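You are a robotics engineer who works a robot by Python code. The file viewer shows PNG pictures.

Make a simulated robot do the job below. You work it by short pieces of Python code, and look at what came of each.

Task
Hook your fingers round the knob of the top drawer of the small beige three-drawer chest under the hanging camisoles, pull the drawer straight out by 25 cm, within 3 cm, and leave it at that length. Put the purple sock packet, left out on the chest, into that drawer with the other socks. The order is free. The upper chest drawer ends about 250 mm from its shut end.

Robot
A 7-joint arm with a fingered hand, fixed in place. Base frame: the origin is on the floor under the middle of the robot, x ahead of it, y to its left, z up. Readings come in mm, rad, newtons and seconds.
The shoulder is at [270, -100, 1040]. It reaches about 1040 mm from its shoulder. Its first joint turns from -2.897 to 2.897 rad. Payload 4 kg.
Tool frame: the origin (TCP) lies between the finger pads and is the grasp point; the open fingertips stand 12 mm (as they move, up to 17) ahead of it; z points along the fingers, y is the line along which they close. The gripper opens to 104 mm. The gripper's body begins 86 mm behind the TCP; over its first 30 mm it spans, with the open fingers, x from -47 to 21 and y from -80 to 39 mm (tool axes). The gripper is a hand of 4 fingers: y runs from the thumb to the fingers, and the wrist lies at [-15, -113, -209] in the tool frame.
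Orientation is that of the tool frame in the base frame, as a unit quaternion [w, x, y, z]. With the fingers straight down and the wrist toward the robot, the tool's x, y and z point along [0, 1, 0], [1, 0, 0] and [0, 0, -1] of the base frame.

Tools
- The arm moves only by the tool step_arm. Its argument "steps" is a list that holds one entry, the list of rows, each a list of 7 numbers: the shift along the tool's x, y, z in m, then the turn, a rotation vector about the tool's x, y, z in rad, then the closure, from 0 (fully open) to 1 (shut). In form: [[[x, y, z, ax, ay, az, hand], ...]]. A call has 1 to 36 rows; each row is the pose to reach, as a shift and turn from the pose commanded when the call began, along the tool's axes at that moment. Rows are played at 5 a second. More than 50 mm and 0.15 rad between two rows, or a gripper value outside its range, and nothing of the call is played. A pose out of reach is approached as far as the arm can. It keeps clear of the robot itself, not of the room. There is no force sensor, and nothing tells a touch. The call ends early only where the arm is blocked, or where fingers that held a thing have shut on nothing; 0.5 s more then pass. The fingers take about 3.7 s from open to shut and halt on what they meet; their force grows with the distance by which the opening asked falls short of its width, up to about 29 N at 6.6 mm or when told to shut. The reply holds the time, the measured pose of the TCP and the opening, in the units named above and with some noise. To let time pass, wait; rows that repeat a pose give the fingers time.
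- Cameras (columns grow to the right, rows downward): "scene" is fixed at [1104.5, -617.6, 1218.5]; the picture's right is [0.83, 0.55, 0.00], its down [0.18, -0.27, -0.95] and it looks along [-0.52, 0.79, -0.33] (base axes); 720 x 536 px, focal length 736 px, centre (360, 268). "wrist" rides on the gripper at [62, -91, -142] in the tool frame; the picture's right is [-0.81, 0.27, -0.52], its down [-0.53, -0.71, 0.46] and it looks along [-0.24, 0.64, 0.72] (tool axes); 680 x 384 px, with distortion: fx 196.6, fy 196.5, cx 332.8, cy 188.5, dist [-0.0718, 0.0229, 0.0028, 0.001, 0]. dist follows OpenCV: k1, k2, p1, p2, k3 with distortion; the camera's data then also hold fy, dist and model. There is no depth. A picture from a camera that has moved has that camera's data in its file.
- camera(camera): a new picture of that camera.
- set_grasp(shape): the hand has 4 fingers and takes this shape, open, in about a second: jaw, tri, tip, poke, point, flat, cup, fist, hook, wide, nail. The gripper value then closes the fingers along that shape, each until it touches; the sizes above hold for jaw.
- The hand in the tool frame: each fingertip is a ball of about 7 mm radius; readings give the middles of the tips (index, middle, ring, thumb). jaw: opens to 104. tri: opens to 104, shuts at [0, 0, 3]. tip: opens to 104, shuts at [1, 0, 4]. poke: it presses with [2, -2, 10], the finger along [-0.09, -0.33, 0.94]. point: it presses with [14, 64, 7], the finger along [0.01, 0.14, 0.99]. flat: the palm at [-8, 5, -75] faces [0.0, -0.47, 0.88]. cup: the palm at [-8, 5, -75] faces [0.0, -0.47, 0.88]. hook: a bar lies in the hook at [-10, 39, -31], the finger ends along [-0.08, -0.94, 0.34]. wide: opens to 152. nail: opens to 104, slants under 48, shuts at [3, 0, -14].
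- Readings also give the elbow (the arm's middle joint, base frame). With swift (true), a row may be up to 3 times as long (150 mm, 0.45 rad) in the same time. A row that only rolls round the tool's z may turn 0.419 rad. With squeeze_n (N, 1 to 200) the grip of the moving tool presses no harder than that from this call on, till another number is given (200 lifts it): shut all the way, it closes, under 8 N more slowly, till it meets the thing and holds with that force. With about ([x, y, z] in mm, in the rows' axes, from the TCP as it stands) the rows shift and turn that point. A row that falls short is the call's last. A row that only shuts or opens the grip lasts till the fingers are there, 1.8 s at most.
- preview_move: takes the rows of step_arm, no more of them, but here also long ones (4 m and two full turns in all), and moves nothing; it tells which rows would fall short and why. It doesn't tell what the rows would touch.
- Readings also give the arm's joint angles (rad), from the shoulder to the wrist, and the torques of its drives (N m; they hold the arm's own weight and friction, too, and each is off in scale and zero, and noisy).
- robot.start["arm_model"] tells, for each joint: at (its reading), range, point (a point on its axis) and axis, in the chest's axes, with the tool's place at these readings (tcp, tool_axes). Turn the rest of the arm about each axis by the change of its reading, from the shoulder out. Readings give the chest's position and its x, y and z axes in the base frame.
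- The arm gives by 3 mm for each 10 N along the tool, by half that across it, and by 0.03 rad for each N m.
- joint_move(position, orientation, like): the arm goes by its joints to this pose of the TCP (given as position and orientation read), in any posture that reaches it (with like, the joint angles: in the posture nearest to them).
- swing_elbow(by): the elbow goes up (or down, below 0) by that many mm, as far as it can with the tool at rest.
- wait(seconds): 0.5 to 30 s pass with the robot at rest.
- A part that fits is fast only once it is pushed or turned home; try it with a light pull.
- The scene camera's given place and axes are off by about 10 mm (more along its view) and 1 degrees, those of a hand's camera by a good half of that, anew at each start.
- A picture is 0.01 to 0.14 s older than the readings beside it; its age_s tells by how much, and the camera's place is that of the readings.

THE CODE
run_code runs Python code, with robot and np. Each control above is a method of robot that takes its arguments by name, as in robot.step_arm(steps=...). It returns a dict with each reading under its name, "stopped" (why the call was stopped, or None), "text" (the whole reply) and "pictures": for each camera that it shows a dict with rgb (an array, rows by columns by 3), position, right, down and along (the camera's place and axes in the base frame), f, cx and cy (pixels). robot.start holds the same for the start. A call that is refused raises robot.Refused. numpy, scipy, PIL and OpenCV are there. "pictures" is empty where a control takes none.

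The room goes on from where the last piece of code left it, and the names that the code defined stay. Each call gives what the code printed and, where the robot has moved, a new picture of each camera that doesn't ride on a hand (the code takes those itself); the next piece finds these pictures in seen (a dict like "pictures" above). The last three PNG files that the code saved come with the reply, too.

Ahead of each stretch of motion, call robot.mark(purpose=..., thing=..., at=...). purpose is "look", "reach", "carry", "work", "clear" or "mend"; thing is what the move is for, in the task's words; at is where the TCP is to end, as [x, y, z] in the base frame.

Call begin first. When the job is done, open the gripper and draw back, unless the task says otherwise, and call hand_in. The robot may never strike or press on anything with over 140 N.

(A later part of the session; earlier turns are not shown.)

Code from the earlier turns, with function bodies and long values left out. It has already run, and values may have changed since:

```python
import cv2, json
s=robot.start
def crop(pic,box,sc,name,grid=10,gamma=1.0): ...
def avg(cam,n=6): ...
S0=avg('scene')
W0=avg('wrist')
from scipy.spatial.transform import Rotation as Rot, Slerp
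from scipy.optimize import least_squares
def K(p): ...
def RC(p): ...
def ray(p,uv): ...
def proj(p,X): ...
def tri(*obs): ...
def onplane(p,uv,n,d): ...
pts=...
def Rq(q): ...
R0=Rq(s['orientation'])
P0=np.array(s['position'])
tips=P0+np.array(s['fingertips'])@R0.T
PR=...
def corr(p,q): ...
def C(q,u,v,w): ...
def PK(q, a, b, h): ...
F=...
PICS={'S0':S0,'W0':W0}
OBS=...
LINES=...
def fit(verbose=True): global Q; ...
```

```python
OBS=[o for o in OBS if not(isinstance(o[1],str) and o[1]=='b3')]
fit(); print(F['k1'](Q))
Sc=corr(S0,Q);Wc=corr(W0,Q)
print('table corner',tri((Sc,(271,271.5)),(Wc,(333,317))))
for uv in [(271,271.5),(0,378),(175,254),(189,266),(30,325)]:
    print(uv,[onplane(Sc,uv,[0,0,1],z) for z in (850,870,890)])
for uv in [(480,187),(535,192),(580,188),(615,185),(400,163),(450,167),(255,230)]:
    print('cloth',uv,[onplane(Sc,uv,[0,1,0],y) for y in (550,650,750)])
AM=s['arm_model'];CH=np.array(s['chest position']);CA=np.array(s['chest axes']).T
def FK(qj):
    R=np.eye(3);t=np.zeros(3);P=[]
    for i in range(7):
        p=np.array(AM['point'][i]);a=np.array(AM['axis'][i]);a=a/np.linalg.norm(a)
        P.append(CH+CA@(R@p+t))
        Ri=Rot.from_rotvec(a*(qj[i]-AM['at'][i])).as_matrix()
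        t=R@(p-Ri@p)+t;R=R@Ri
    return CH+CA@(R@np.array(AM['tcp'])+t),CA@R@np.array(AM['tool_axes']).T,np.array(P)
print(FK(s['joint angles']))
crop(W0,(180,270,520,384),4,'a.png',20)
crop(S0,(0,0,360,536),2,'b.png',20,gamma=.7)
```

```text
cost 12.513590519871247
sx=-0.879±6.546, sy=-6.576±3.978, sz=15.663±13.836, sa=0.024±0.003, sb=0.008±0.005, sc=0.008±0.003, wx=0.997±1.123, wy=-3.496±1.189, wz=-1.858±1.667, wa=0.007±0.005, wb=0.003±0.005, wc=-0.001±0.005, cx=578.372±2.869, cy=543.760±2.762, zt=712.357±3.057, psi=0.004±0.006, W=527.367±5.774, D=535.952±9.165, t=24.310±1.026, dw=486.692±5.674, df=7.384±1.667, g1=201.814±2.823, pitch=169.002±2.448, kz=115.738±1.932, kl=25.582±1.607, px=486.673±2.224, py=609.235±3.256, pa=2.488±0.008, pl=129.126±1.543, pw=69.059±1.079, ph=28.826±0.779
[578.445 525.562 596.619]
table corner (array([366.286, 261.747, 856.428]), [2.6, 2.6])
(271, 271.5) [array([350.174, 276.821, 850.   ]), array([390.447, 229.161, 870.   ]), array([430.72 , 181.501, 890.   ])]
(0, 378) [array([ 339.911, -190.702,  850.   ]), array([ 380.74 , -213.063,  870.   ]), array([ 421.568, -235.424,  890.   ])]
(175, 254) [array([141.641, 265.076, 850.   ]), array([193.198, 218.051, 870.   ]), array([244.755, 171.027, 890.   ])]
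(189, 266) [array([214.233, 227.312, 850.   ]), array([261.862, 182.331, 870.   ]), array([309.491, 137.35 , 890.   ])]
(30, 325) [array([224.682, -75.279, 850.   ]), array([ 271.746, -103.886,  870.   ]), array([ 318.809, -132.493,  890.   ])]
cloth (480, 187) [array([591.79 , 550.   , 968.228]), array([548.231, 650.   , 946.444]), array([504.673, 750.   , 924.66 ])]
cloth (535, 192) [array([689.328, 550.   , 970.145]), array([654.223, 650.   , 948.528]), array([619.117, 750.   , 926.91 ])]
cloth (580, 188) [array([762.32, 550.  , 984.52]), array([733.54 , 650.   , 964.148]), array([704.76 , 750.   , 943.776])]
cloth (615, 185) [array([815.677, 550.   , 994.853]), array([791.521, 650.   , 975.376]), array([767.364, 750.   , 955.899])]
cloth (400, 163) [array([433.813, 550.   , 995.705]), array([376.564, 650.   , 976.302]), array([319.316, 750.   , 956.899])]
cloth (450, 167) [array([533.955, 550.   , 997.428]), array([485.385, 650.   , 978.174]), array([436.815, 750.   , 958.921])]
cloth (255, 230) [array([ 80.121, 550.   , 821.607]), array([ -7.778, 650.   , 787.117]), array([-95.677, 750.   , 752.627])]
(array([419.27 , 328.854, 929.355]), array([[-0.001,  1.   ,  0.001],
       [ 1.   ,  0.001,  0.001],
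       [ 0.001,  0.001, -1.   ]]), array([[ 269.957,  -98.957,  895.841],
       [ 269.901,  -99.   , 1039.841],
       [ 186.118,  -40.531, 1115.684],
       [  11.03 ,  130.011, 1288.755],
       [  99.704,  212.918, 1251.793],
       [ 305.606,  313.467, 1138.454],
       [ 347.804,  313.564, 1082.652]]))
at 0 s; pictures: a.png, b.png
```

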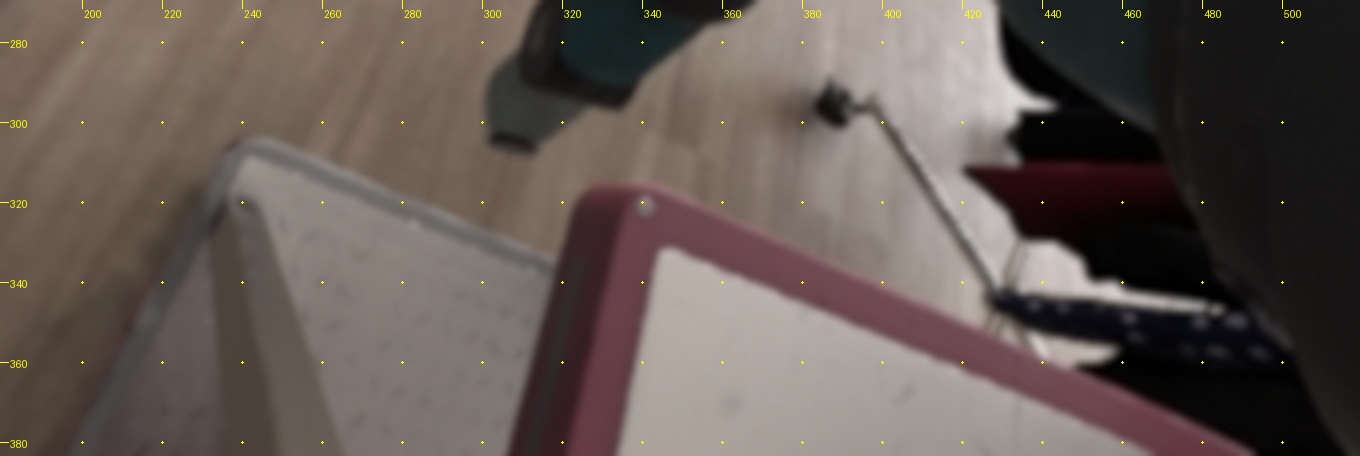

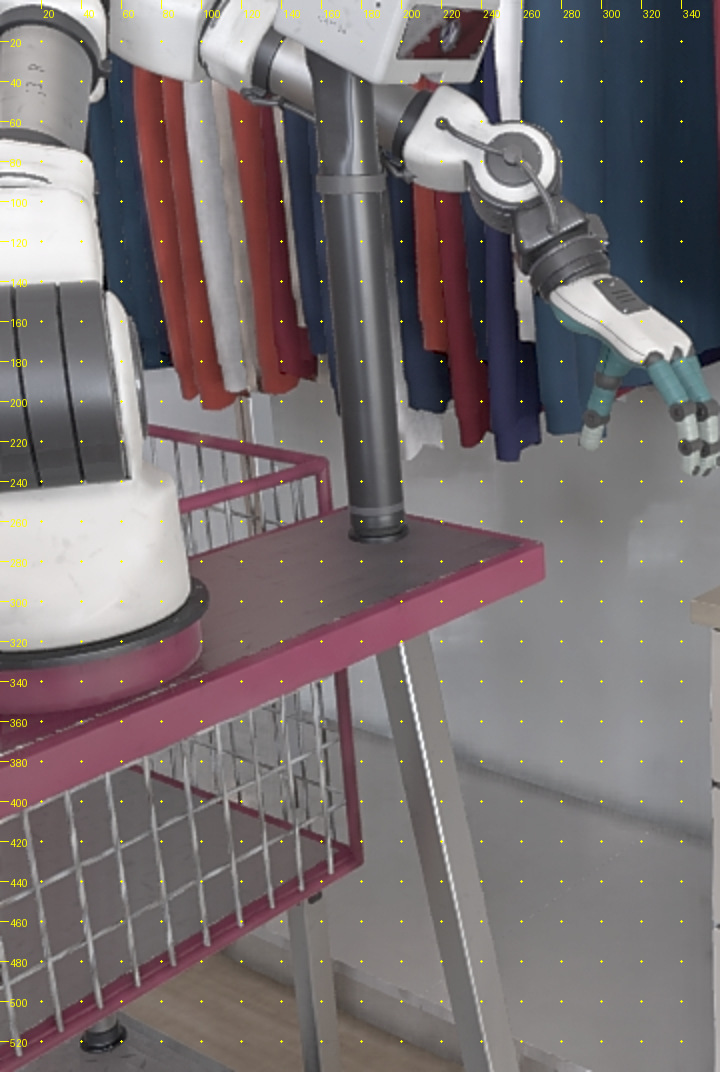

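```python
def unit(v): v=np.array(v,float);return v/np.linalg.norm(v)
CP=P0.copy();CR=R0.copy()   # commanded pose
def rows_of(poses,h,P=None,R=None):
    P=CP if P is None else P;R=CR if R is None else R
    hs=h if hasattr(h,'__len__') else [h]*len(poses)
    return [[*map(float,R.T@(p-P)/1000),*map(float,Rot.from_matrix(R.T@r).as_rotvec()),float(g)] for (p,r),g in zip(poses,hs)]
e_t=unit([-.08,-.94,.34]);a_t=unit(np.cross(e_t,[1,0,0]));print(a_t)
def hookR(roll,tilt=10):
    r=np.radians(roll);t=np.radians(tilt)
    d=np.array([np.sin(r),0,-np.cos(r)]);y=np.array([0,1.,0])
    e=np.cos(t)*d+np.sin(t)*y;a=np.cos(t)*y-np.sin(t)*d
    return np.array([e,a,np.cross(e,a)]).T@np.array([e_t,a_t,np.cross(e_t,a_t)])
kn=np.array([578.5,544,596.6])
for roll in (0,45,90,135,180,-45,-90,-135):
    R=hookR(roll,15);P=kn-R@np.array([-2,22,-9])
    o=robot.preview_move(steps=[rows_of([(P+[0,-80,30],R),(P,R),(P+[0,-250,0],R)],0)])
    print(roll,np.degrees(Rot.from_matrix(CR.T@R).magnitude()).round(),P+R@[-15,-113,-209],o['text'],'\n')
```

```text
[-0.    0.34  0.94]
0 116.0 [586.758 333.45  478.302] would fall short: row 1, 2, 3 (row 1: the arm would meet the robot's body; short by 340.0 mm and 1.78 rad; another posture of the arm reaches the last pose)
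fingertips at the last pose, as now bent (base frame): [[572.0, 308.0, 633.0], [589.0, 309.0, 632.0], [606.0, 306.0, 631.0], [569.0, 297.0, 516.0]] 

45 143.0 [667.989 333.45  518.79 ] would fall short: row 1, 2, 3 (row 1: the arm would meet the robot's body; short by 337.0 mm and 2.164 rad; another posture of the arm reaches the last pose)
fingertips at the last pose, as now bent (base frame): [[549.0, 308.0, 618.0], [561.0, 309.0, 630.0], [574.0, 306.0, 642.0], [629.0, 297.0, 534.0]] 

90 174.0 [696.798 333.45  604.858] would fall short: row 1, 2, 3 (row 1: the arm would meet the robot's body; short by 312.0 mm and 2.461 rad; another posture of the arm reaches the last pose)
fingertips at the last pose, as now bent (base frame): [[542.0, 308.0, 592.0], [543.0, 309.0, 609.0], [544.0, 306.0, 626.0], [659.0, 297.0, 589.0]] 

135 155.0 [656.31  333.45  686.089] would fall short: row 1, 2, 3 (row 1: the arm would meet the robot's body; short by 245.0 mm and 1.798 rad; another posture of the arm reaches the last pose)
fingertips at the last pose, as now bent (base frame): [[557.0, 308.0, 568.0], [545.0, 309.0, 581.0], [533.0, 306.0, 593.0], [641.0, 297.0, 649.0]] 

180 126.0 [570.242 333.45  714.898] would fall short: row 1, 2, 3 (row 1: the arm would meet the robot's body; short by 194.0 mm and 1.204 rad; another posture of the arm reaches the last pose)
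fingertips at the last pose, as now bent (base frame): [[583.0, 308.0, 562.0], [566.0, 309.0, 562.0], [549.0, 306.0, 563.0], [586.0, 297.0, 679.0]] 

-45 97.0 [500.69  333.45  507.111] would fall short: row 1, 2, 3 (row 1: the arm would meet the robot's body; short by 331.0 mm and 1.484 rad; another posture of the arm reaches the last pose)
fingertips at the last pose, as now bent (base frame): [[599.0, 308.0, 626.0], [610.0, 309.0, 614.0], [622.0, 306.0, 601.0], [514.0, 297.0, 546.0]] 

-90 92.0 [460.202 333.45  588.342] would fall short: row 1, 2, 3 (row 1: the arm would meet the robot's body; short by 302.0 mm and 1.344 rad; another posture of the arm reaches the last pose)
fingertips at the last pose, as now bent (base frame): [[613.0, 308.0, 603.0], [613.0, 309.0, 586.0], [612.0, 306.0, 569.0], [496.0, 297.0, 606.0]] 

-135 103.0 [489.011 333.45  674.41 ] would fall short: row 1, 2, 3 (row 1: the arm would meet the robot's body; short by 125.0 mm and 0.646 rad; another posture of the arm reaches the last pose)
fingertips at the last pose, as now bent (base frame): [[607.0, 308.0, 576.0], [594.0, 309.0, 565.0], [582.0, 306.0, 553.0], [526.0, 297.0, 661.0]]
at 0 s; pictures: scene
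```

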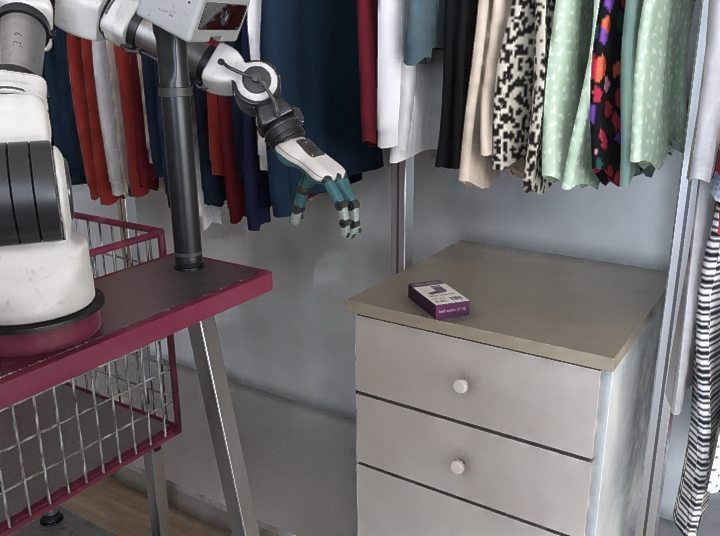

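```python
def pv(poses,h=0,n=1):
    o=robot.preview_move(steps=[rows_of(poses,h)]);return '|'.join(o['text'].split('\n')[:n])
o=robot.preview_move(steps=[rows_of([(P0+[0,0,50],R0)],0)]);print({k:v for k,v in o.items() if k!='pictures'})
for d in [(100,0,0),(200,0,0),(300,0,0),(200,100,0),(200,0,100),(200,0,200),(300,0,300),(0,0,300),(300,-100,200),(300,-200,300),(66,280,-150),(66,280,-200),(160,100,-200),(160,100,-300),(160,180,-330)]:
    print(d,pv([(P0+d,R0)]))
for uv in [(137,10),(187,42),(238,40),(250,5),(170,35)]:
    print(uv,onplane(Sc,uv,[0,1,0],150),onplane(Sc,uv,[0,1,0],210),onplane(Sc,uv,[0,1,0],260))
print(proj(Sc,FK(s['joint angles'])[2]))
crop(S0,(0,0,330,180),4,'a.png',20,gamma=.8)
```

```text
{'stopped': None, 'text': "would fall short: row 1 (row 1: the arm would meet the robot's body; short by 20.0 mm and 0.0 rad; no clear posture reaches the last pose from here; it does with the tool turned by [0.0, -0.262, 0.0] rad about the base axes)\nfingertips at the last pose, as now bent (base frame): [[477.0, 333.0, 976.0], [478.0, 316.0, 975.0], [478.0, 299.0, 979.0], [360.0, 327.0, 977.0]]", 'would fall short': "row 1 (row 1: the arm would meet the robot's body; short by 20.0 mm and 0.0 rad; no clear posture reaches the last pose from here; it does with the tool turned by [0.0, -0.262, 0.0] rad about the base axes)", 'fingertips at the last pose, as now bent (base frame)': [[477.0, 333.0, 976.0], [478.0, 316.0, 975.0], [478.0, 299.0, 979.0], [360.0, 327.0, 977.0]]}
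(100, 0, 0) every row is in reach
(200, 0, 0) every row is in reach
(300, 0, 0) would fall short: row 1 (row 1: the arm would meet the robot's body; short by 95.0 mm and 0.0 rad; another posture of the arm reaches the last pose)
(200, 100, 0) would fall short: row 1 (row 1: the arm would meet the robot's body; short by 21.0 mm and 0.0 rad; another posture of the arm reaches the last pose)
(200, 0, 100) would fall short: row 1 (row 1: the arm would meet the robot's body; short by 152.0 mm and 0.0 rad; another posture of the arm reaches the last pose)
(200, 0, 200) would fall short: row 1 (row 1: the arm would meet the robot's body; short by 236.0 mm and 0.0 rad; another posture of the arm reaches the last pose)
(300, 0, 300) would fall short: row 1 (row 1: the arm would meet the robot's body; short by 377.0 mm and 0.0 rad; another posture of the arm reaches the last pose)
(0, 0, 300) would fall short: row 1 (row 1: the arm would meet the robot's body; short by 268.0 mm and 0.0 rad; another posture of the arm reaches the last pose)
(300, -100, 200) would fall short: row 1 (row 1: the arm would meet the robot's body; short by 327.0 mm and 0.0 rad; another posture of the arm reaches the last pose)
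(300, -200, 300) would fall short: row 1 (row 1: the arm would meet the robot's body; short by 422.0 mm and 0.0 rad; another posture of the arm reaches the last pose)
(66, 280, -150) would fall short: row 1 (row 1: the arm would meet the robot's body; short by 32.0 mm and 0.0 rad; no clear posture reaches the last pose from here; it does with the tool turned by [0.0, 0.262, 0.0] rad about the base axes)
(66, 280, -200) would fall short: row 1 (row 1: the arm would meet the robot's body; short by 42.0 mm and 0.0 rad; another posture of the arm reaches the last pose)
(160, 100, -200) would fall short: row 1 (row 1: the arm would meet the robot's body; short by 10.0 mm and 0.0 rad; another posture of the arm reaches the last pose)
(160, 100, -300) would fall short: row 1 (row 1: the arm would meet the robot's body; short by 53.0 mm and 0.0 rad; another posture of the arm reaches the last pose)
(160, 180, -330) would fall short: row 1 (row 1: the arm would meet the robot's body; short by 101.0 mm and 0.0 rad; another posture of the arm reaches the last pose)
(137, 10) [ 232.869  150.    1252.741] [ 164.305  210.    1255.379] [ 107.168  260.    1257.576]
(187, 42) [ 326.548  150.    1209.686] [ 265.438  210.    1208.897] [ 214.514  260.    1208.24 ]
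(238, 40) [ 418.942  150.    1212.293] [ 365.185  210.    1211.711] [ 320.388  260.    1211.226]
(250, 5) [ 442.158  150.    1254.536] [ 390.249  210.    1257.316] [ 346.992  260.    1259.632]
(170, 35) [ 294.82   150.    1218.891] [ 231.185  210.    1218.834] [ 178.157  260.    1218.787]
[[ 29.764 304.442]
 [ 12.777 192.176]
 [  7.074 119.64 ]
 [ 25.514 -12.148]
 [110.644  13.321]
 [256.291  87.723]
 [278.534 124.932]]
at 0 s; pictures: scene, a.png
```

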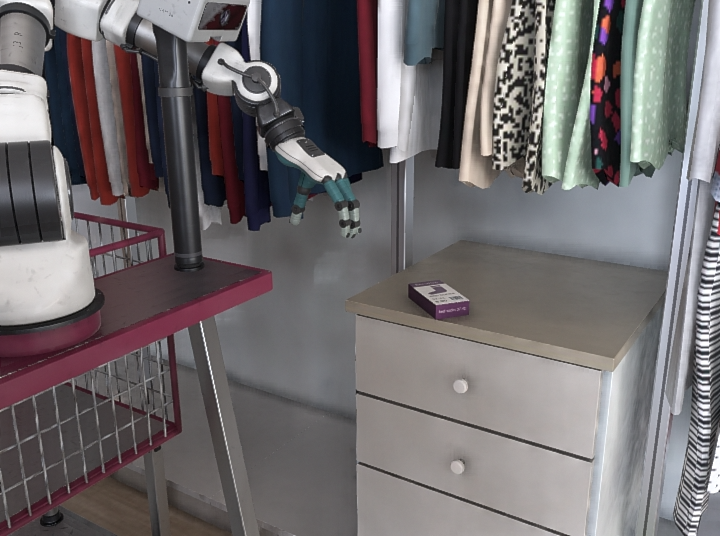

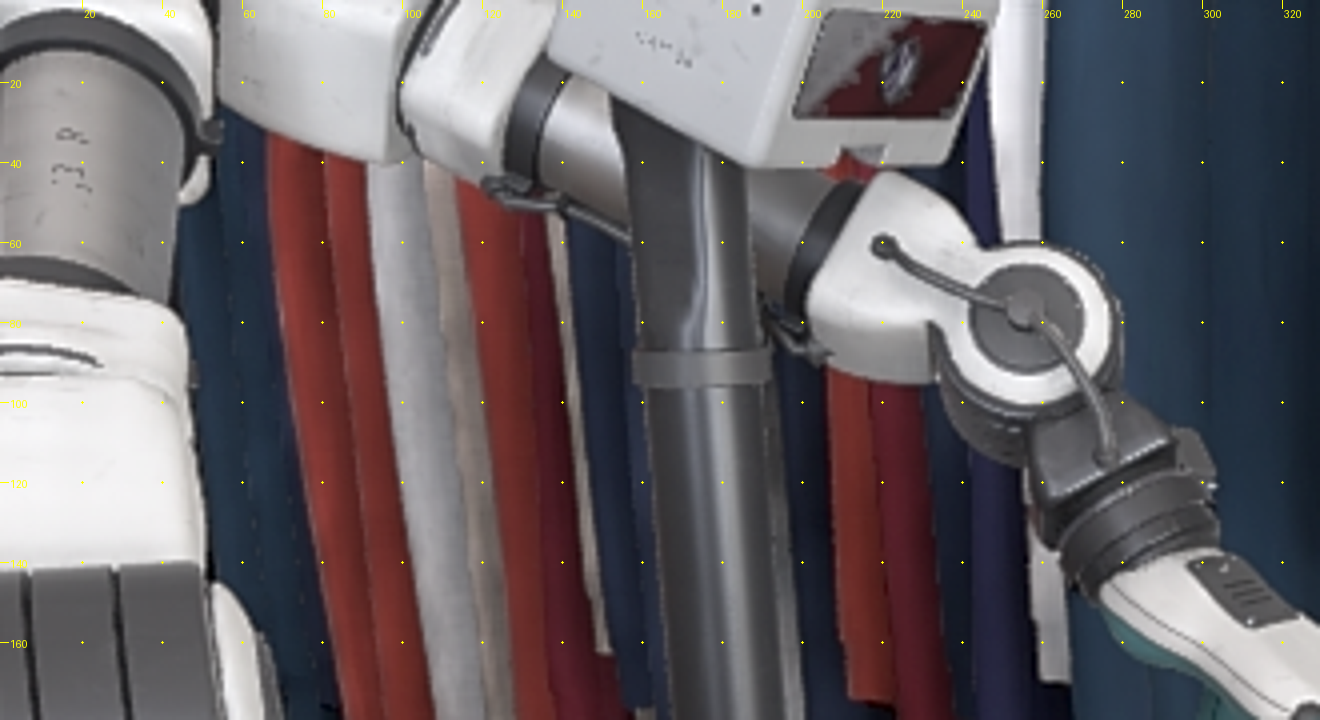

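```python
import time
t0=time.time()
for dy in (40,80):
  for dz in (150,250,350):
    for dx in (0,120):
        W=[(dx/2,dy,30),(dx,dy,dz),(250,-50,dz),(320,-150,100),(300,-50,-100)]
        print(dx,dy,dz,pv([(P0+d,R0) for d in W]))
print(time.time()-t0)
```

```text
0 40 150 would fall short: row 3, 4, 5 (row 3: the arm would meet the robot's body; short by 263.0 mm and 0.0 rad; another posture of the arm reaches the last pose)
120 40 150 would fall short: row 2, 3, 4, 5 (row 2: the arm would meet the robot's body; short by 110.0 mm and 0.0 rad; another posture of the arm reaches the last pose)
0 40 250 would fall short: row 2, 3, 5 (row 2: the arm would meet the robot's body; short by 152.0 mm and 0.0 rad; another posture of the arm reaches the last pose)
120 40 250 would fall short: row 2, 3, 4, 5 (row 2: the arm would meet the robot's body; short by 205.0 mm and 0.0 rad; another posture of the arm reaches the last pose)
0 40 350 would fall short: row 2, 3, 5 (row 2: the arm would meet the robot's body; short by 250.0 mm and 0.0 rad; another posture of the arm reaches the last pose)
120 40 350 would fall short: row 2, 3, 4, 5 (row 2: the arm would meet the robot's body; short by 302.0 mm and 0.0 rad; another posture of the arm reaches the last pose)
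0 80 150 would fall short: row 3, 4, 5 (row 3: the arm would meet the robot's body; short by 247.0 mm and 0.0 rad; another posture of the arm reaches the last pose)
120 80 150 would fall short: row 3, 4, 5 (row 3: the arm would meet the robot's body; short by 182.0 mm and 0.0 rad; another posture of the arm reaches the last pose)
0 80 250 would fall short: row 5 (row 5: the arm would meet the robot's body; short by 177.0 mm and 0.0 rad; another posture of the arm reaches the last pose)
120 80 250 would fall short: row 3, 4, 5 (row 3: the arm would meet the robot's body; short by 183.0 mm and 0.0 rad; another posture of the arm reaches the last pose)
0 80 350 would fall short: row 5 (row 5: the arm would meet the robot's body; short by 167.0 mm and 0.0 rad; another posture of the arm reaches the last pose)
120 80 350 would fall short: row 5 (row 5: the arm would meet the robot's body; short by 200.0 mm and 0.0 rad; another posture of the arm reaches the last pose)
11.728383541107178
at 0 s; pictures: scene
```

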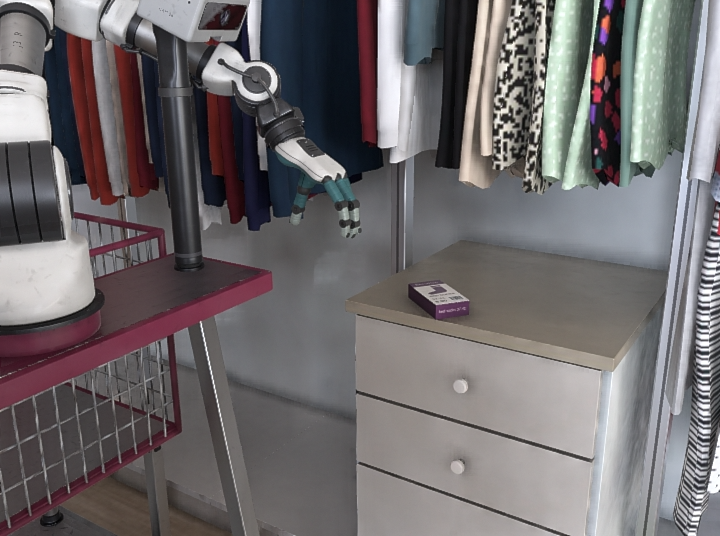

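```python
RNG=np.array(AM['range']);J0=np.array(s['joint angles'])
def swivel(Pj):
    S_,E,W_=Pj[1],Pj[3],Pj[5];u=unit(W_-S_);up=unit(np.array([0,0,1])-u*u[2]);lf=np.cross(up,u)
    return np.arctan2((E-S_)@lf,(E-S_)@up)
def IK(P,R,sw,q0):
    def r(x):
        p,R_,Pj=FK(x);return np.r_[(p-P)/100,Rot.from_matrix(R.T@R_).as_rotvec()*2,(swivel(Pj)-sw)*.3]
    o=least_squares(r,np.clip(q0,RNG[:,0]+.01,RNG[:,1]-.01),bounds=(RNG[:,0],RNG[:,1]),max_nfev=40)
    return o.x,o.cost
def boxd(X,c,h,R=np.eye(3)):
    d=np.abs((X-c)@R)-h;return np.linalg.norm(np.maximum(d,0),axis=1)+np.minimum(d.max(1),0)
RH=Rot.from_euler('y',25,degrees=True).as_matrix()
def clear(qj):
    p,R,Pj=FK(qj);t=np.linspace(0,1,10)[:,None];out=[]
    for a,b,r in[(Pj[2],Pj[3],55),(Pj[4],Pj[5],50),(Pj[5],p+R@[-10,0,-60],45)]:
        X=a+(b-a)*t
        out.append(min(boxd(X,np.array([298,200,1270]),np.array([55,55,45]),RH).min(),boxd(X,np.array([243,200,1050]),np.array([24,24,200])).min(),boxd(X,np.array([265,0,838]),np.array([105,265,22])).min())-r)
    return np.round(out)
print('start swivel',np.degrees(swivel(FK(J0)[2])),clear(J0))
rs=np.random.RandomState(0)
def sols(P,R,sw,n=8):
    out=[]
    for i in range(n):
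        x,c=IK(P,R,sw,J0 if i==0 else np.r_[-.9,.8,0,1.3,rs.uniform(-2.5,2.5),rs.uniform(-1.5,1.5),rs.uniform(-2.5,2.5)])
        if c<1e-6 and all(np.abs(x-y).max()>.05 for y in out): out.append(x)
    return out
for roll in (0,-45,-90,-135,180,135,90):
    R=hookR(roll,15);P=kn-R@np.array([-2,22,-9])
    for sw in (-.3,):
        ss=sols(P,R,sw,5)
        if not ss: print(roll,'none')
        for x in ss:
            y=x
            for d in (80,160,250): y,c=IK(P+[0,-d,0],R,sw,y)
            print(roll,sw,x,clear(x),'->',y,clear(y),round(c,4))
```

```text
start swivel 54.99592718999451 [117.  -6.  47.]
0 -0.3 [-0.827  2.05   0.232  0.726 -0.815 -1.741  0.218] [ 10. 160. 343.] -> [-0.323  1.941  0.181  1.373 -1.386 -2.007 -0.15 ] [ 67. 236. 276.] 0.0
-45 -0.3 [-0.926  1.898  0.213  1.103  2.805  1.749 -2.348] [ 33. 109. 297.] -> [-0.348  1.913  0.221  1.629  2.121  2.007 -2.682] [ 72. 203. 267.] 0.001
-45 -0.3 [-0.927  1.898  0.213  1.103 -0.336 -1.749  0.794] [ 33. 109. 297.] -> [-0.348  1.913  0.221  1.629 -1.021 -2.007  0.459] [ 71. 203. 267.] 0.001
-90 -0.3 [-0.97   1.679  0.216  1.448 -0.058 -1.522  1.433] [ 85.  83. 209.] -> [-0.53   1.742  0.151  1.931 -0.537 -1.941  1.252] [ 97. 144. 200.] 0.0
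-135 -0.3 [-0.897  1.482  0.239  1.635 -0.148 -1.094  2.105] [116. 100. 152.] -> [-0.448  1.533  0.183  2.12  -0.552 -1.478  1.899] [130. 124. 139.] 0.0
180 none
135 -0.3 [-0.668  1.518  0.255  1.332 -1.503 -0.906 -1.907] [131. 222. 277.] -> [-0.216  1.445  0.232  1.823 -1.699 -0.958 -2.287] [142. 255. 250.] 0.0
135 -0.3 [-0.668  1.518  0.256  1.332  1.639  0.906  1.234] [131. 222. 277.] -> [-0.216  1.445  0.232  1.823  1.443  0.958  0.855] [142. 255. 250.] 0.0
90 -0.3 [-0.66   1.759  0.247  0.957  1.53   1.349  2.064] [ 88. 224. 333.] -> [-0.209  1.637  0.218  1.518  1.203  1.386  1.711] [118. 289. 265.] 0.0
90 -0.3 [-0.66   1.759  0.247  0.957 -1.611 -1.349 -1.078] [ 88. 224. 333.] -> [-0.209  1.638  0.218  1.518 -1.939 -1.386 -1.431] [118. 289. 265.] 0.0
at 0 s; pictures: none, as the robot has not moved
```

```python
WT=np.array([-15,-113,-209.])
RHk=hookR(-110,15);PHk=kn-RHk@np.array([-2,22,-9])
sl=Slerp([0,1],Rot.from_matrix([R0,RHk]))
def byw(w,f):
    R=sl(f).as_matrix();return (np.array(w)-R@WT,R)
print(PHk+RHk@WT)
tail=[(PHk+[20,-100,0],RHk),(PHk,RHk),(PHk+[0,-250,0],RHk)]
for name,W in {
 'a':[((306,385,1190),0),((306,385,1390),0),((500,250,1420),0),((640,50,1250),.2),((620,50,950),.6)],
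 'b':[((306,385,1190),0),((306,385,1390),0),((450,150,1450),0),((640,-50,1250),.2),((620,0,950),.6)],
 'c':[((306,385,1190),0),((306,385,1390),0),((600,300,1400),0),((780,150,1200),.2),((700,150,950),.6)],
 'd':[((306,385,1190),0),((306,385,1390),0),((600,200,1400),0),((780,0,1200),.2),((700,50,950),.6)],
 }.items():
    print(name,pv([byw(*w) for w in W]+tail))
```

```text
[464.512 333.45  629.301]
a would fall short: row 6, 7, 8 (row 6: joint 3, 5 at its end (1 is at the shoulder); short by 200.0 mm and 0.401 rad; another posture of the arm reaches the last pose)
b every row is in reach
c would fall short: row 3, 6, 7, 8 (row 3: the arm would meet the robot's body; short by 33.0 mm and 0.0 rad; another posture of the arm reaches the last pose)
d would fall short: row 6, 7, 8 (row 6: joint 3, 5 at its end (1 is at the shoulder); short by 195.0 mm and 0.349 rad; another posture of the arm reaches the last pose)
at 0 s; pictures: scene
```

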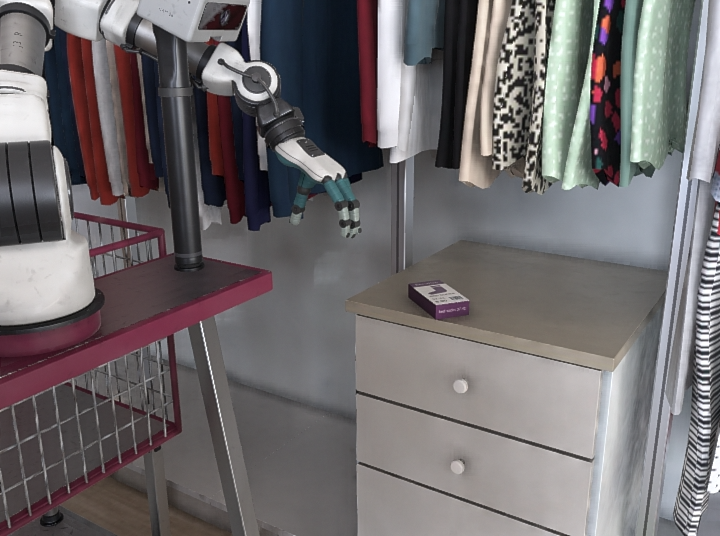

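```python
Ppre=PHk+[20,-120,40]
Jpre,c=IK(Ppre,RHk,-.3,np.array([-.9,1.6,.2,1.6,-.1,-1.3,1.7]));print(Jpre,c,Ppre)
def show(Ja,Jb,n=11):
    pa,pb=FK(Ja)[0],FK(Jb)[0]
    for t in np.linspace(0,1,n):
        j=Ja+(Jb-Ja)*t;p,R,Pj=FK(j);u=unit(pb-pa);l=np.clip((p-pa)@u,0,np.linalg.norm(pb-pa))
        print(round(t,2),p.round(),Pj[5].round(),Pj[3].round(),clear(j),np.linalg.norm(p-pa-u*l).round())
show(J0,Jpre)
def jac(j):
    p,R,_=FK(j);J=np.zeros((6,7))
    for i in range(7):
        d=j.copy();d[i]+=1e-4;p2,R2,_=FK(d);J[:,i]=np.r_[(p2-p)/1000,Rot.from_matrix(R2@R.T).as_rotvec()]/1e-4
    return J
def follow(j,poses):
    out=[]
    for P,R in poses:
        for k in range(80):
            p,r,_=FK(j);e=np.r_[(P-p)/1000,Rot.from_matrix(R@r.T).as_rotvec()]
            m=max(np.linalg.norm(e[:3])/.015,np.linalg.norm(e[3:])/.05)
            if m<.02:break
            J=jac(j);j=j+J.T@np.linalg.solve(J@J.T+1e-4*np.eye(6),e/max(1,m))
        out.append(j)
    return out
for j in follow(J0,[byw(*w) for w in [((306,385,1190),0),((306,385,1390),0),((450,150,1450),0),((640,-50,1250),.2),((620,0,950),.6)]]+tail):
    print(j,np.degrees(swivel(FK(j)[2])).round(),FK(j)[2][3].round(),clear(j))
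```

```text
[-0.739  1.49   0.213  1.908 -0.232 -1.557  1.677] 1.425840457428185e-29 [578.725 431.033 647.935]
0.0 [419. 329. 929.] [ 306.  313. 1138.] [  11.  130. 1289.] [117.  -6.  47.] 0.0
0.1 [ 425.  392. 1043.] [ 311.  293. 1227.] [  49.   59. 1368.] [126. -58.  -7.] 130.0
0.2 [ 453.  423. 1147.] [ 347.  264. 1290.] [ 116.   -3. 1425.] [145. -53. -36.] 239.0
0.3 [ 506.  435. 1220.] [ 407.  240. 1316.] [ 205.  -47. 1458.] [160.  -2.   4.] 321.0
0.4 [ 577.  440. 1245.] [ 477.  230. 1301.] [ 306.  -66. 1463.] [170.  44.  66.] 370.0
0.5 [ 649.  448. 1217.] [ 542.  237. 1246.] [ 407.  -57. 1441.] [166.  89. 135.] 387.0
0.6 [ 704.  463. 1141.] [ 587.  255. 1156.] [ 495.  -24. 1394.] [149. 137. 210.] 379.0
0.7 [ 726.  478. 1028.] [ 602.  274. 1040.] [ 560.   28. 1324.] [141. 182. 249.] 338.0
0.8 [709. 484. 898.] [585. 281. 912.] [ 597.   89. 1237.] [140. 172. 177.] 255.0
0.9 [657. 471. 766.] [542. 263. 784.] [ 603.  148. 1139.] [142. 125. 130.] 138.0
1.0 [579. 431. 648.] [484. 213. 669.] [ 579.  194. 1035.] [134. 106. 141.] 0.0
[ 0.675 -0.965  1.653  1.979  0.532  0.787  0.86 ] 59.0 [  21.  151. 1279.] [106.  18.  87.]
[ 0.633 -0.808  1.39   1.666  0.336  1.171  0.824] 61.0 [  50.  111. 1338.] [99. 35. 89.]
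[ 0.417 -0.549  0.842  1.964  0.152  0.965  0.422] 41.0 [ 100.    9. 1415.] [139.  80. 119.]
[ 0.442  0.054  0.592  2.225  0.429  0.286 -0.077] -2.0 [ 330. -103. 1461.] [192. 219. 292.]
[ 0.708  1.371  1.171  2.381  0.389 -0.668 -0.298] -68.0 [ 612. -343. 1109.] [150. 215. 220.]
[ 0.414  2.632  1.213  1.77  -0.69  -0.556  0.024] -139.0 [ 463. -143.  663.] [-53. 169. 174.]
[-0.08   2.666  1.607  1.557 -0.72  -0.601  0.061] -143.0 [462. -43. 664.] [-52. 160. 175.]
[ 0.944  2.435  0.735  2.039 -0.854 -0.515  0.188] -127.0 [ 440. -288.  698.] [-54. 137. 164.]
at 0 s; pictures: none, as the robot has not moved
```

```python
for W in ([((306,380,1190),0),((310,375,1330),0),((350,320,1410),0),((450,250,1410),0.05),((530,220,1350),0.1)],
          [((306,380,1190),0),((310,375,1330),0),((350,320,1410),0),((470,230,1400),0.05)],
          [((306,375,1190),0),((306,375,1310),0),((340,330,1380),0),((420,260,1400),0.0),((510,200,1360),0.1)]):
    ps=[byw(*w) for w in W];print(pv(ps));js=follow(J0,ps);print([clear(j) for j in js],js[-1]);show(js[-1],Jpre,7)
```

```text
would fall short: row 3, 4, 5 (row 3: the arm would meet the robot's body; short by 80.0 mm and 0.0 rad; another posture of the arm reaches the last pose)
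[array([107.,  15.,  82.]), array([106.,  14.,  76.]), array([109.,  23.,  46.]), array([100.,  41.,  94.]), array([ 72.,  47., 129.])] [ 0.912 -0.452  1.443  1.955  0.304  0.676  0.549]
0.0 [ 635.  265. 1141.] [ 529.  220. 1350.] [ 191.   68. 1424.] [ 72.  47. 129.] 0.0
0.17 [ 701.  286. 1227.] [ 569.  155. 1377.] [ 259.  -44. 1462.] [151. 123. 176.] 111.0
0.33 [ 781.  305. 1230.] [ 643.  132. 1319.] [ 378. -103. 1452.] [196. 178. 233.] 175.0
0.5 [ 837.  350. 1138.] [ 696.  164. 1189.] [ 506.  -90. 1395.] [193. 218. 298.] 219.0
0.67 [825. 411. 980.] [ 684.  222. 1014.] [ 598.  -13. 1298.] [177. 249. 305.] 228.0
0.83 [730. 452. 802.] [602. 252. 829.] [ 624.   96. 1173.] [157. 182. 187.] 152.0
1.0 [579. 431. 648.] [484. 213. 669.] [ 579.  194. 1035.] [134. 106. 141.] 0.0
would fall short: row 3, 4 (row 3: the arm would meet the robot's body; short by 80.0 mm and 0.0 rad; another posture of the arm reaches the last pose)
[array([107.,  15.,  82.]), array([106.,  14.,  76.]), array([109.,  23.,  46.]), array([100.,  43., 105.])] [ 0.672 -0.538  1.213  1.916  0.255  0.863  0.566]
0.0 [ 579.  260. 1190.] [ 469.  230. 1400.] [ 133.   58. 1411.] [100.  43. 105.] 0.0
0.17 [ 666.  284. 1245.] [ 540.  164. 1409.] [ 226.  -40. 1459.] [151. 123. 167.] 106.0
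0.33 [ 759.  316. 1226.] [ 630.  148. 1336.] [ 358.  -86. 1456.] [184. 164. 223.] 192.0
0.5 [ 819.  369. 1127.] [ 689.  182. 1197.] [ 490.  -65. 1403.] [175. 198. 289.] 255.0
0.67 [810. 428. 970.] [ 680.  234. 1017.] [ 584.    9. 1306.] [162. 232. 303.] 250.0
0.83 [722. 460. 797.] [601. 257. 831.] [ 615.  108. 1178.] [149. 181. 186.] 160.0
1.0 [579. 431. 648.] [484. 213. 669.] [ 579.  194. 1035.] [134. 106. 141.] 0.0
would fall short: row 3, 4, 5 (row 3: the arm would meet the robot's body; short by 67.0 mm and 0.0 rad; another posture of the arm reaches the last pose)
[array([108.,  12.,  77.]), array([109.,  13.,  75.]), array([110.,   2.,  40.]), array([105.,  27.,  65.]), array([ 96.,  48., 115.])] [ 0.755 -0.451  1.285  2.006  0.289  0.694  0.542]
0.0 [ 615.  245. 1151.] [ 509.  200. 1360.] [ 169.   49. 1426.] [ 96.  48. 115.] 0.0
0.17 [ 691.  274. 1210.] [ 564.  147. 1368.] [ 256.  -50. 1463.] [156. 120. 168.] 100.0
0.33 [ 771.  306. 1197.] [ 639.  136. 1300.] [ 381.  -95. 1451.] [191. 170. 228.] 174.0
0.5 [ 822.  358. 1105.] [ 687.  172. 1171.] [ 506.  -74. 1393.] [183. 208. 296.] 231.0
0.67 [809. 417. 957.] [ 674.  226. 1002.] [ 594.    3. 1297.] [169. 241. 290.] 230.0
0.83 [720. 452. 792.] [596. 251. 825.] [ 620.  105. 1173.] [153. 176. 181.] 149.0
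1.0 [579. 431. 648.] [484. 213. 669.] [ 579.  194. 1035.] [134. 106. 141.] 0.0
at 0 s; pictures: scene
```

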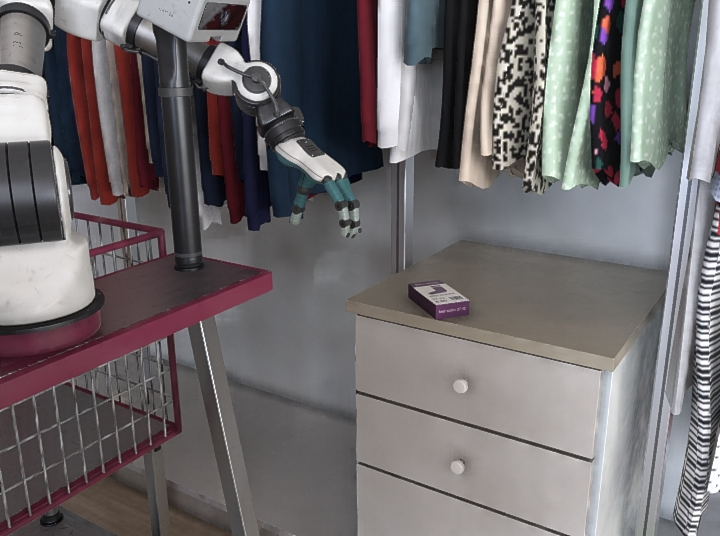

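```python
robot.mark(purpose='reach',thing='knob of the top drawer',at=[600,550,605])
r=robot.set_grasp(shape='hook');print(r['text'])
S1=avg('scene');W1=avg('wrist');r1=r
crop(S1,(270,150,380,250),9,'a.png')
crop(W1,(220,90,460,320),4,'b.png',gamma=.7)
for W in ([((306,390,1190),0),((306,392,1380),0),((380,320,1440),0),((480,210,1430),0.03),((590,130,1350),0.1)],):
    ps=[byw(*w) for w in W];print(pv(ps));js=follow(J0,ps);print([clear(j) for j in js],js[-1])
    Ppre=PHk+[50,-130,110];Jpre,c=IK(Ppre,RHk,-.3,Jpre);show(js[-1],Jpre,7)
```

```text
time: 1.6
position: [421.3, 328.1, 928.7]
orientation: [-0.001, 0.707, 0.707, -0.001]
grip_width: 40.2
shape: hook
fingertips: [[7.3, 33.8, -16.4], [-10.4, 38.7, -10.4], [-29.2, 33.9, -12.9], [49.3, 48.8, -41.7]]
joint angles: [0.611, -0.93, 1.695, 2.232, 0.59, 0.574, 0.805]
joint torques: [0.1, 15.98, -9.53, -5.01, -0.21, -0.58, 0.09]
elbow: [14.9, 132.0, 1287.7]
chest position: [271.0, 1.4, 1038.9]
chest axes: [[1.0, 0.0, -0.001], [0.0, 1.0, -0.0004], [0.001, 0.0004, 1.0]]
every row is in reach
[array([105.,  22.,  92.]), array([97., 35., 95.]), array([95., 45., 78.]), array([107.,  63., 130.]), array([108., 107., 187.])] [ 0.987 -0.265  1.403  2.001  0.165  0.587  0.461]
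0.0 [ 695.  175. 1141.] [ 589.  130. 1350.] [ 245.   10. 1451.] [108. 107. 187.] 0.0
0.17 [ 754.  207. 1183.] [ 620.   90. 1341.] [ 305.  -80. 1464.] [179. 165. 220.] 79.0
0.33 [ 809.  246. 1168.] [ 668.   86. 1274.] [ 403. -125. 1444.] [205. 207. 262.] 137.0
0.5 [ 838.  302. 1092.] [ 697.  122. 1160.] [ 509. -111. 1392.] [203. 235. 310.] 181.0
0.67 [815. 367. 973.] [ 680.  177. 1019.] [ 591.  -43. 1314.] [187. 252. 303.] 180.0
0.83 [733. 416. 839.] [611. 214. 871.] [ 625.   58. 1215.] [164. 192. 197.] 119.0
1.0 [609. 421. 718.] [514. 203. 739.] [ 601.  161. 1105.] [147. 111. 118.] 0.0
at 2 s; pictures: scene, a.png, b.png
```

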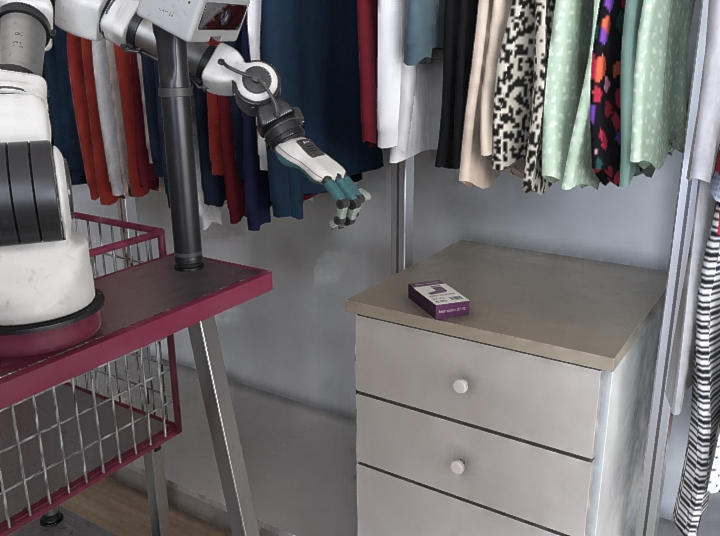

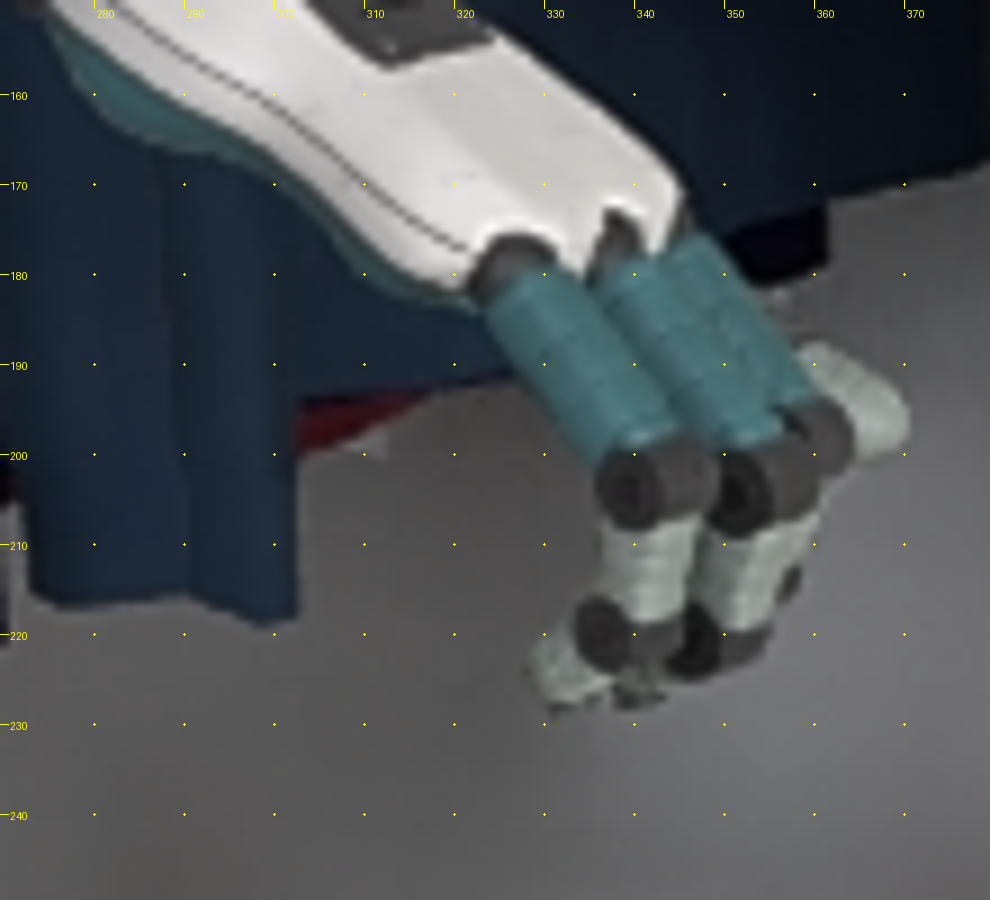

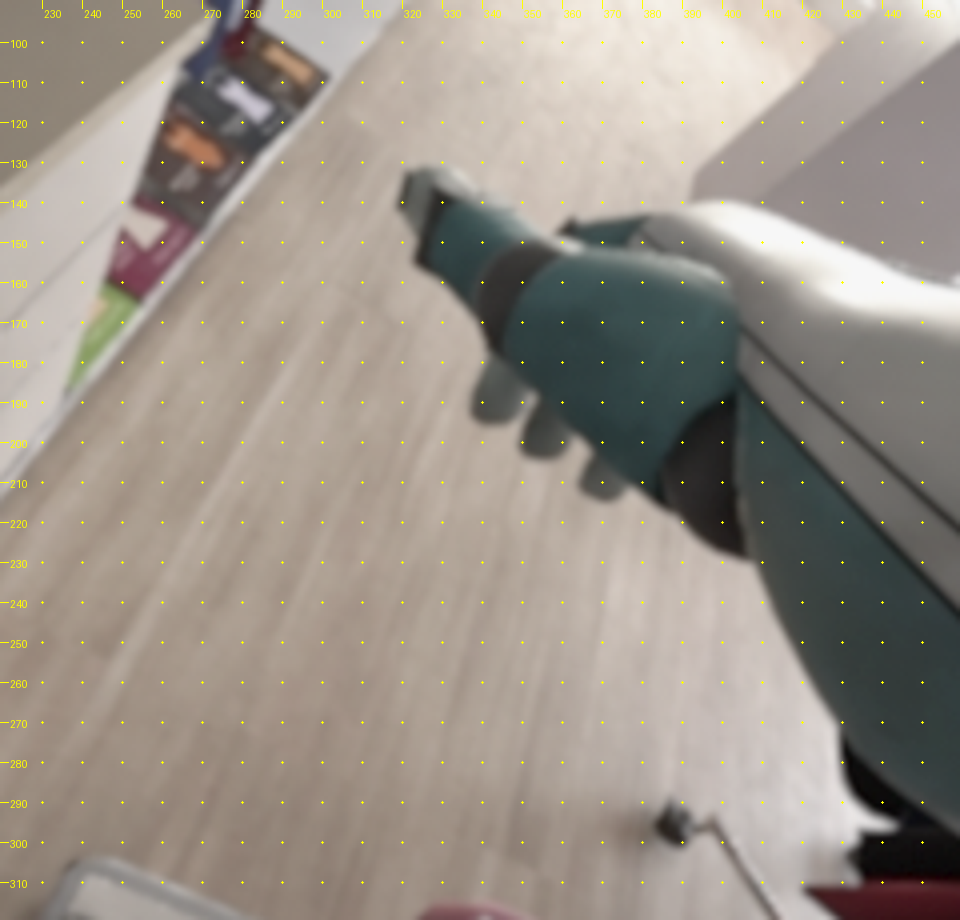

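```python
from scipy.interpolate import PchipInterpolator
TH=np.array(r1['fingertips'])
def path(wps,v=42,w=.12,ease=.3,nmin=2):
    Ps=np.array([CP]+[p for p,_ in wps]);Rs=[CR]+[r for _,r in wps]
    d=[max(np.linalg.norm(Ps[i+1]-Ps[i])/v,Rot.from_matrix(Rs[i].T@Rs[i+1]).magnitude()/w,1e-3) for i in range(len(wps))]
    u=np.r_[0,np.cumsum(d)];fp=PchipInterpolator(u,Ps);fr=Slerp(u,Rot.from_matrix(Rs))
    n=max(nmin,int(np.ceil(u[-1]))+2)
    while True:
        st=np.minimum(1,np.minimum(np.arange(1,n+1),np.arange(n,0,-1))*.36);t=np.clip(np.cumsum(st)/st.sum()*u[-1],0,u[-1])
        ps=[(fp(x),fr(x).as_matrix()) for x in t];al=[(CP,CR)]+ps
        if max(np.linalg.norm(al[i+1][0]-al[i][0]) for i in range(n))<49 and max(Rot.from_matrix(al[i][1].T@al[i+1][1]).magnitude() for i in range(n))<.147: return ps
        n+=1
def go(ps,h=0,**kw):
    global CP,CR,last
    last=robot.step_arm(steps=[rows_of(ps,h)],**kw)
    if last['stopped'] or np.linalg.norm(np.array(last['position'])-ps[-1][0])>15:
        print('!!',last['text']);CP=np.array(last['position']);CR=Rq(last['orientation'])
    else:
        CP,CR=np.array(ps[-1][0]),ps[-1][1];print(last['text'],'\nerr',np.array(last['position'])-CP,Rot.from_matrix(Rq(last['orientation'])@CR.T).as_rotvec())
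    return last
ps=path([byw(*w) for w in [((306,388,1195),0),((308,392,1370),0),((380,320,1440),0),((480,210,1430),0.03),((590,130,1350),0.1)]],v=46)
t=pv(ps);print(len(ps),t)
if t.startswith('every'):
    go(ps);S2=avg('scene');W2=avg('wrist');r2=last
    crop(W2,(0,0,680,384),2,'a.png',0)
```

```text
18 every row is in reach
time: 6.3
position: [693.9, 173.6, 1141.2]
orientation: [-0.071, 0.713, 0.697, 0.041]
grip_width: 40.2
shape: hook
fingertips: [[7.3, 33.8, -16.4], [-10.0, 36.5, -9.4], [-27.8, 30.8, -15.5], [49.3, 48.8, -41.7]]
joint angles: [0.962, -0.278, 1.37, 2.005, 0.192, 0.592, 0.436]
joint torques: [-0.17, 3.02, -4.2, -10.2, 0.0, -0.74, 0.08]
elbow: [239.0, 13.0, 1448.6]
joints allow a turn about the tool's z of: [0.524, -4.014]
chest position: [271.8, 0.9, 1038.6]
chest axes: [[1.0, -0.0001, -0.0014], [0.0001, 1.0, 0.0002], [0.0014, -0.0002, 1.0]] 
err [-1.029 -1.569  0.065] [ 0.    -0.     0.005]
at 6 s; pictures: scene, a.png
```

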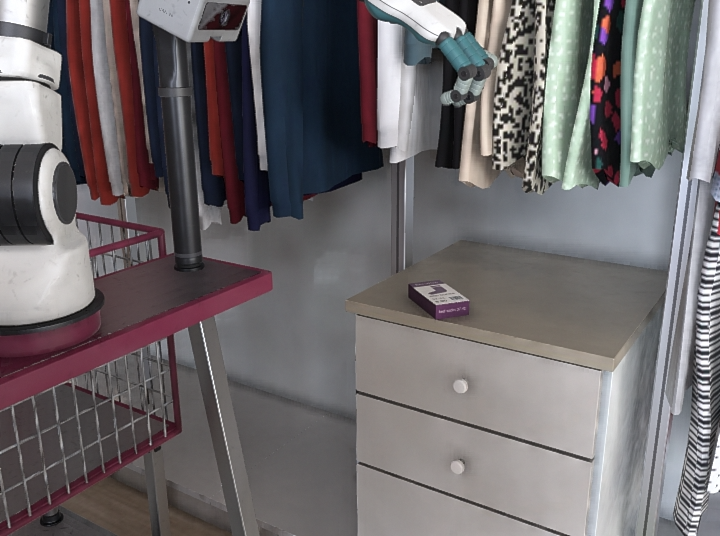

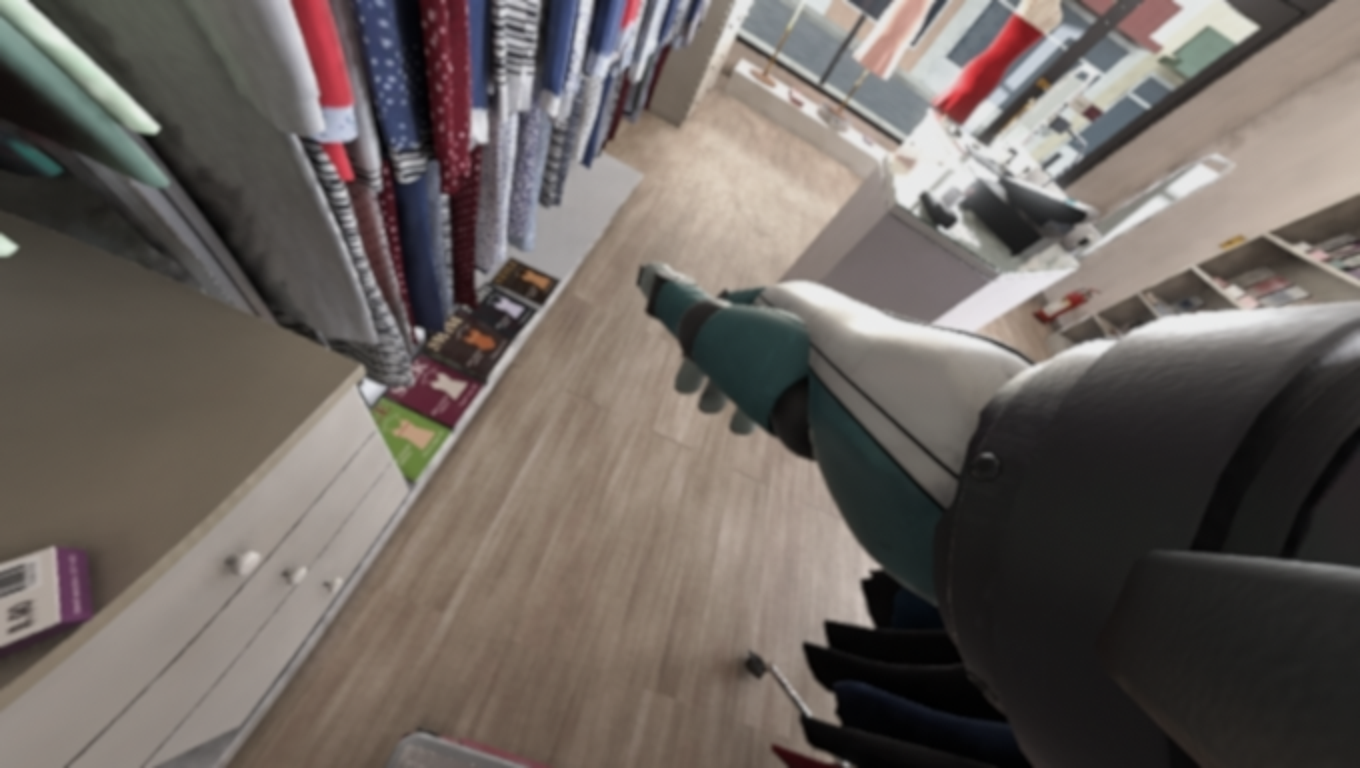

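```python
TH=np.array(r2['fingertips']);MID=(TH[0]+TH[1])/2
d_t=unit(TH[1]-TH[0]);e_p=unit(e_t-d_t*(e_t@d_t));a_p=np.cross(d_t,e_p);a_p*=np.sign(a_p[2]);print(d_t,e_p,a_p,e_t@d_t)
def hookR(roll,tilt=12):
    r=np.radians(roll);t=np.radians(tilt)
    d=np.array([np.sin(r),0,-np.cos(r)]);y=np.array([0,1.,0])
    e=np.cos(t)*d+np.sin(t)*y;a=np.cos(t)*y-np.sin(t)*d
    return np.array([e,a,np.cross(e,a)]).T@np.array([e_p,a_p,np.cross(e_p,a_p)])
RHk=hookR(-90,12);print(RHk,(TH-MID)@RHk.T)
PHk=kn+[8,0,0]-RHk@MID
for d in (0,125,250):
    j,c=IK(PHk+[0,-d,0],RHk,-.35,Jpre);print(j,c,clear(j))
Ppre=PHk+[50,-120,90];Jpre,c=IK(Ppre,RHk,-.35,Jpre);print(Jpre);show(np.array(r2['joint angles']),Jpre,9)
crop(W2,(0,170,220,384),5,'a.png');crop(S2,(420,20,510,120),10,'b.png')
```

```text
[-0.917  0.143  0.371] [-0.02  -0.949  0.316] [0.397 0.282 0.873] 0.06483494922151654
[[ 0.103  0.987 -0.127]
 [ 0.384  0.079  0.92 ]
 [ 0.917 -0.143 -0.371]] [[ -0.     -0.      9.428]
 [  0.     -0.     -9.428]
 [ -6.672 -12.902 -22.678]
 [ 22.322  -5.945  55.205]]
[-0.921  1.483  0.28   1.639  0.054 -1.154  1.149] 2.2116615761758093e-19 [110.  85. 140.]
[-0.756  1.48   0.25   1.938 -0.111 -1.406  1.151] 5.128195796241964e-28 [136.  87. 121.]
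[-0.502  1.542  0.209  2.146 -0.363 -1.593  1.036] 4.529054843866459e-20 [129. 103. 121.]
[-0.635  1.267  0.303  2.039 -0.143 -1.265  1.119]
0.0 [ 692.  175. 1143.] [ 586.  129. 1352.] [ 240.   13. 1450.] [106. 105. 184.] 0.0
0.12 [ 728.  199. 1172.] [ 605.  101. 1350.] [ 279.  -56. 1463.] [160. 146. 205.] 52.0
0.25 [ 766.  226. 1172.] [ 637.   89. 1318.] [ 343. -103. 1459.] [195. 180. 232.] 95.0
0.38 [ 798.  262. 1140.] [ 669.   99. 1257.] [ 419. -121. 1438.] [204. 204. 262.] 134.0
0.5 [ 813.  307. 1077.] [ 687.  130. 1175.] [ 497. -106. 1400.] [200. 222. 294.] 163.0
0.62 [802. 358. 989.] [ 680.  172. 1076.] [ 561.  -63. 1348.] [189. 234. 328.] 169.0
0.75 [760. 403. 888.] [646. 210. 970.] [ 604.    3. 1284.] [173. 247. 252.] 144.0
0.88 [690. 431. 784.] [586. 232. 865.] [ 616.   81. 1210.] [153. 166. 171.] 87.0
1.0 [600. 434. 688.] [513. 226. 768.] [ 598.  157. 1130.] [139. 101. 106.] 0.0
at 6 s; pictures: a.png, b.png
```

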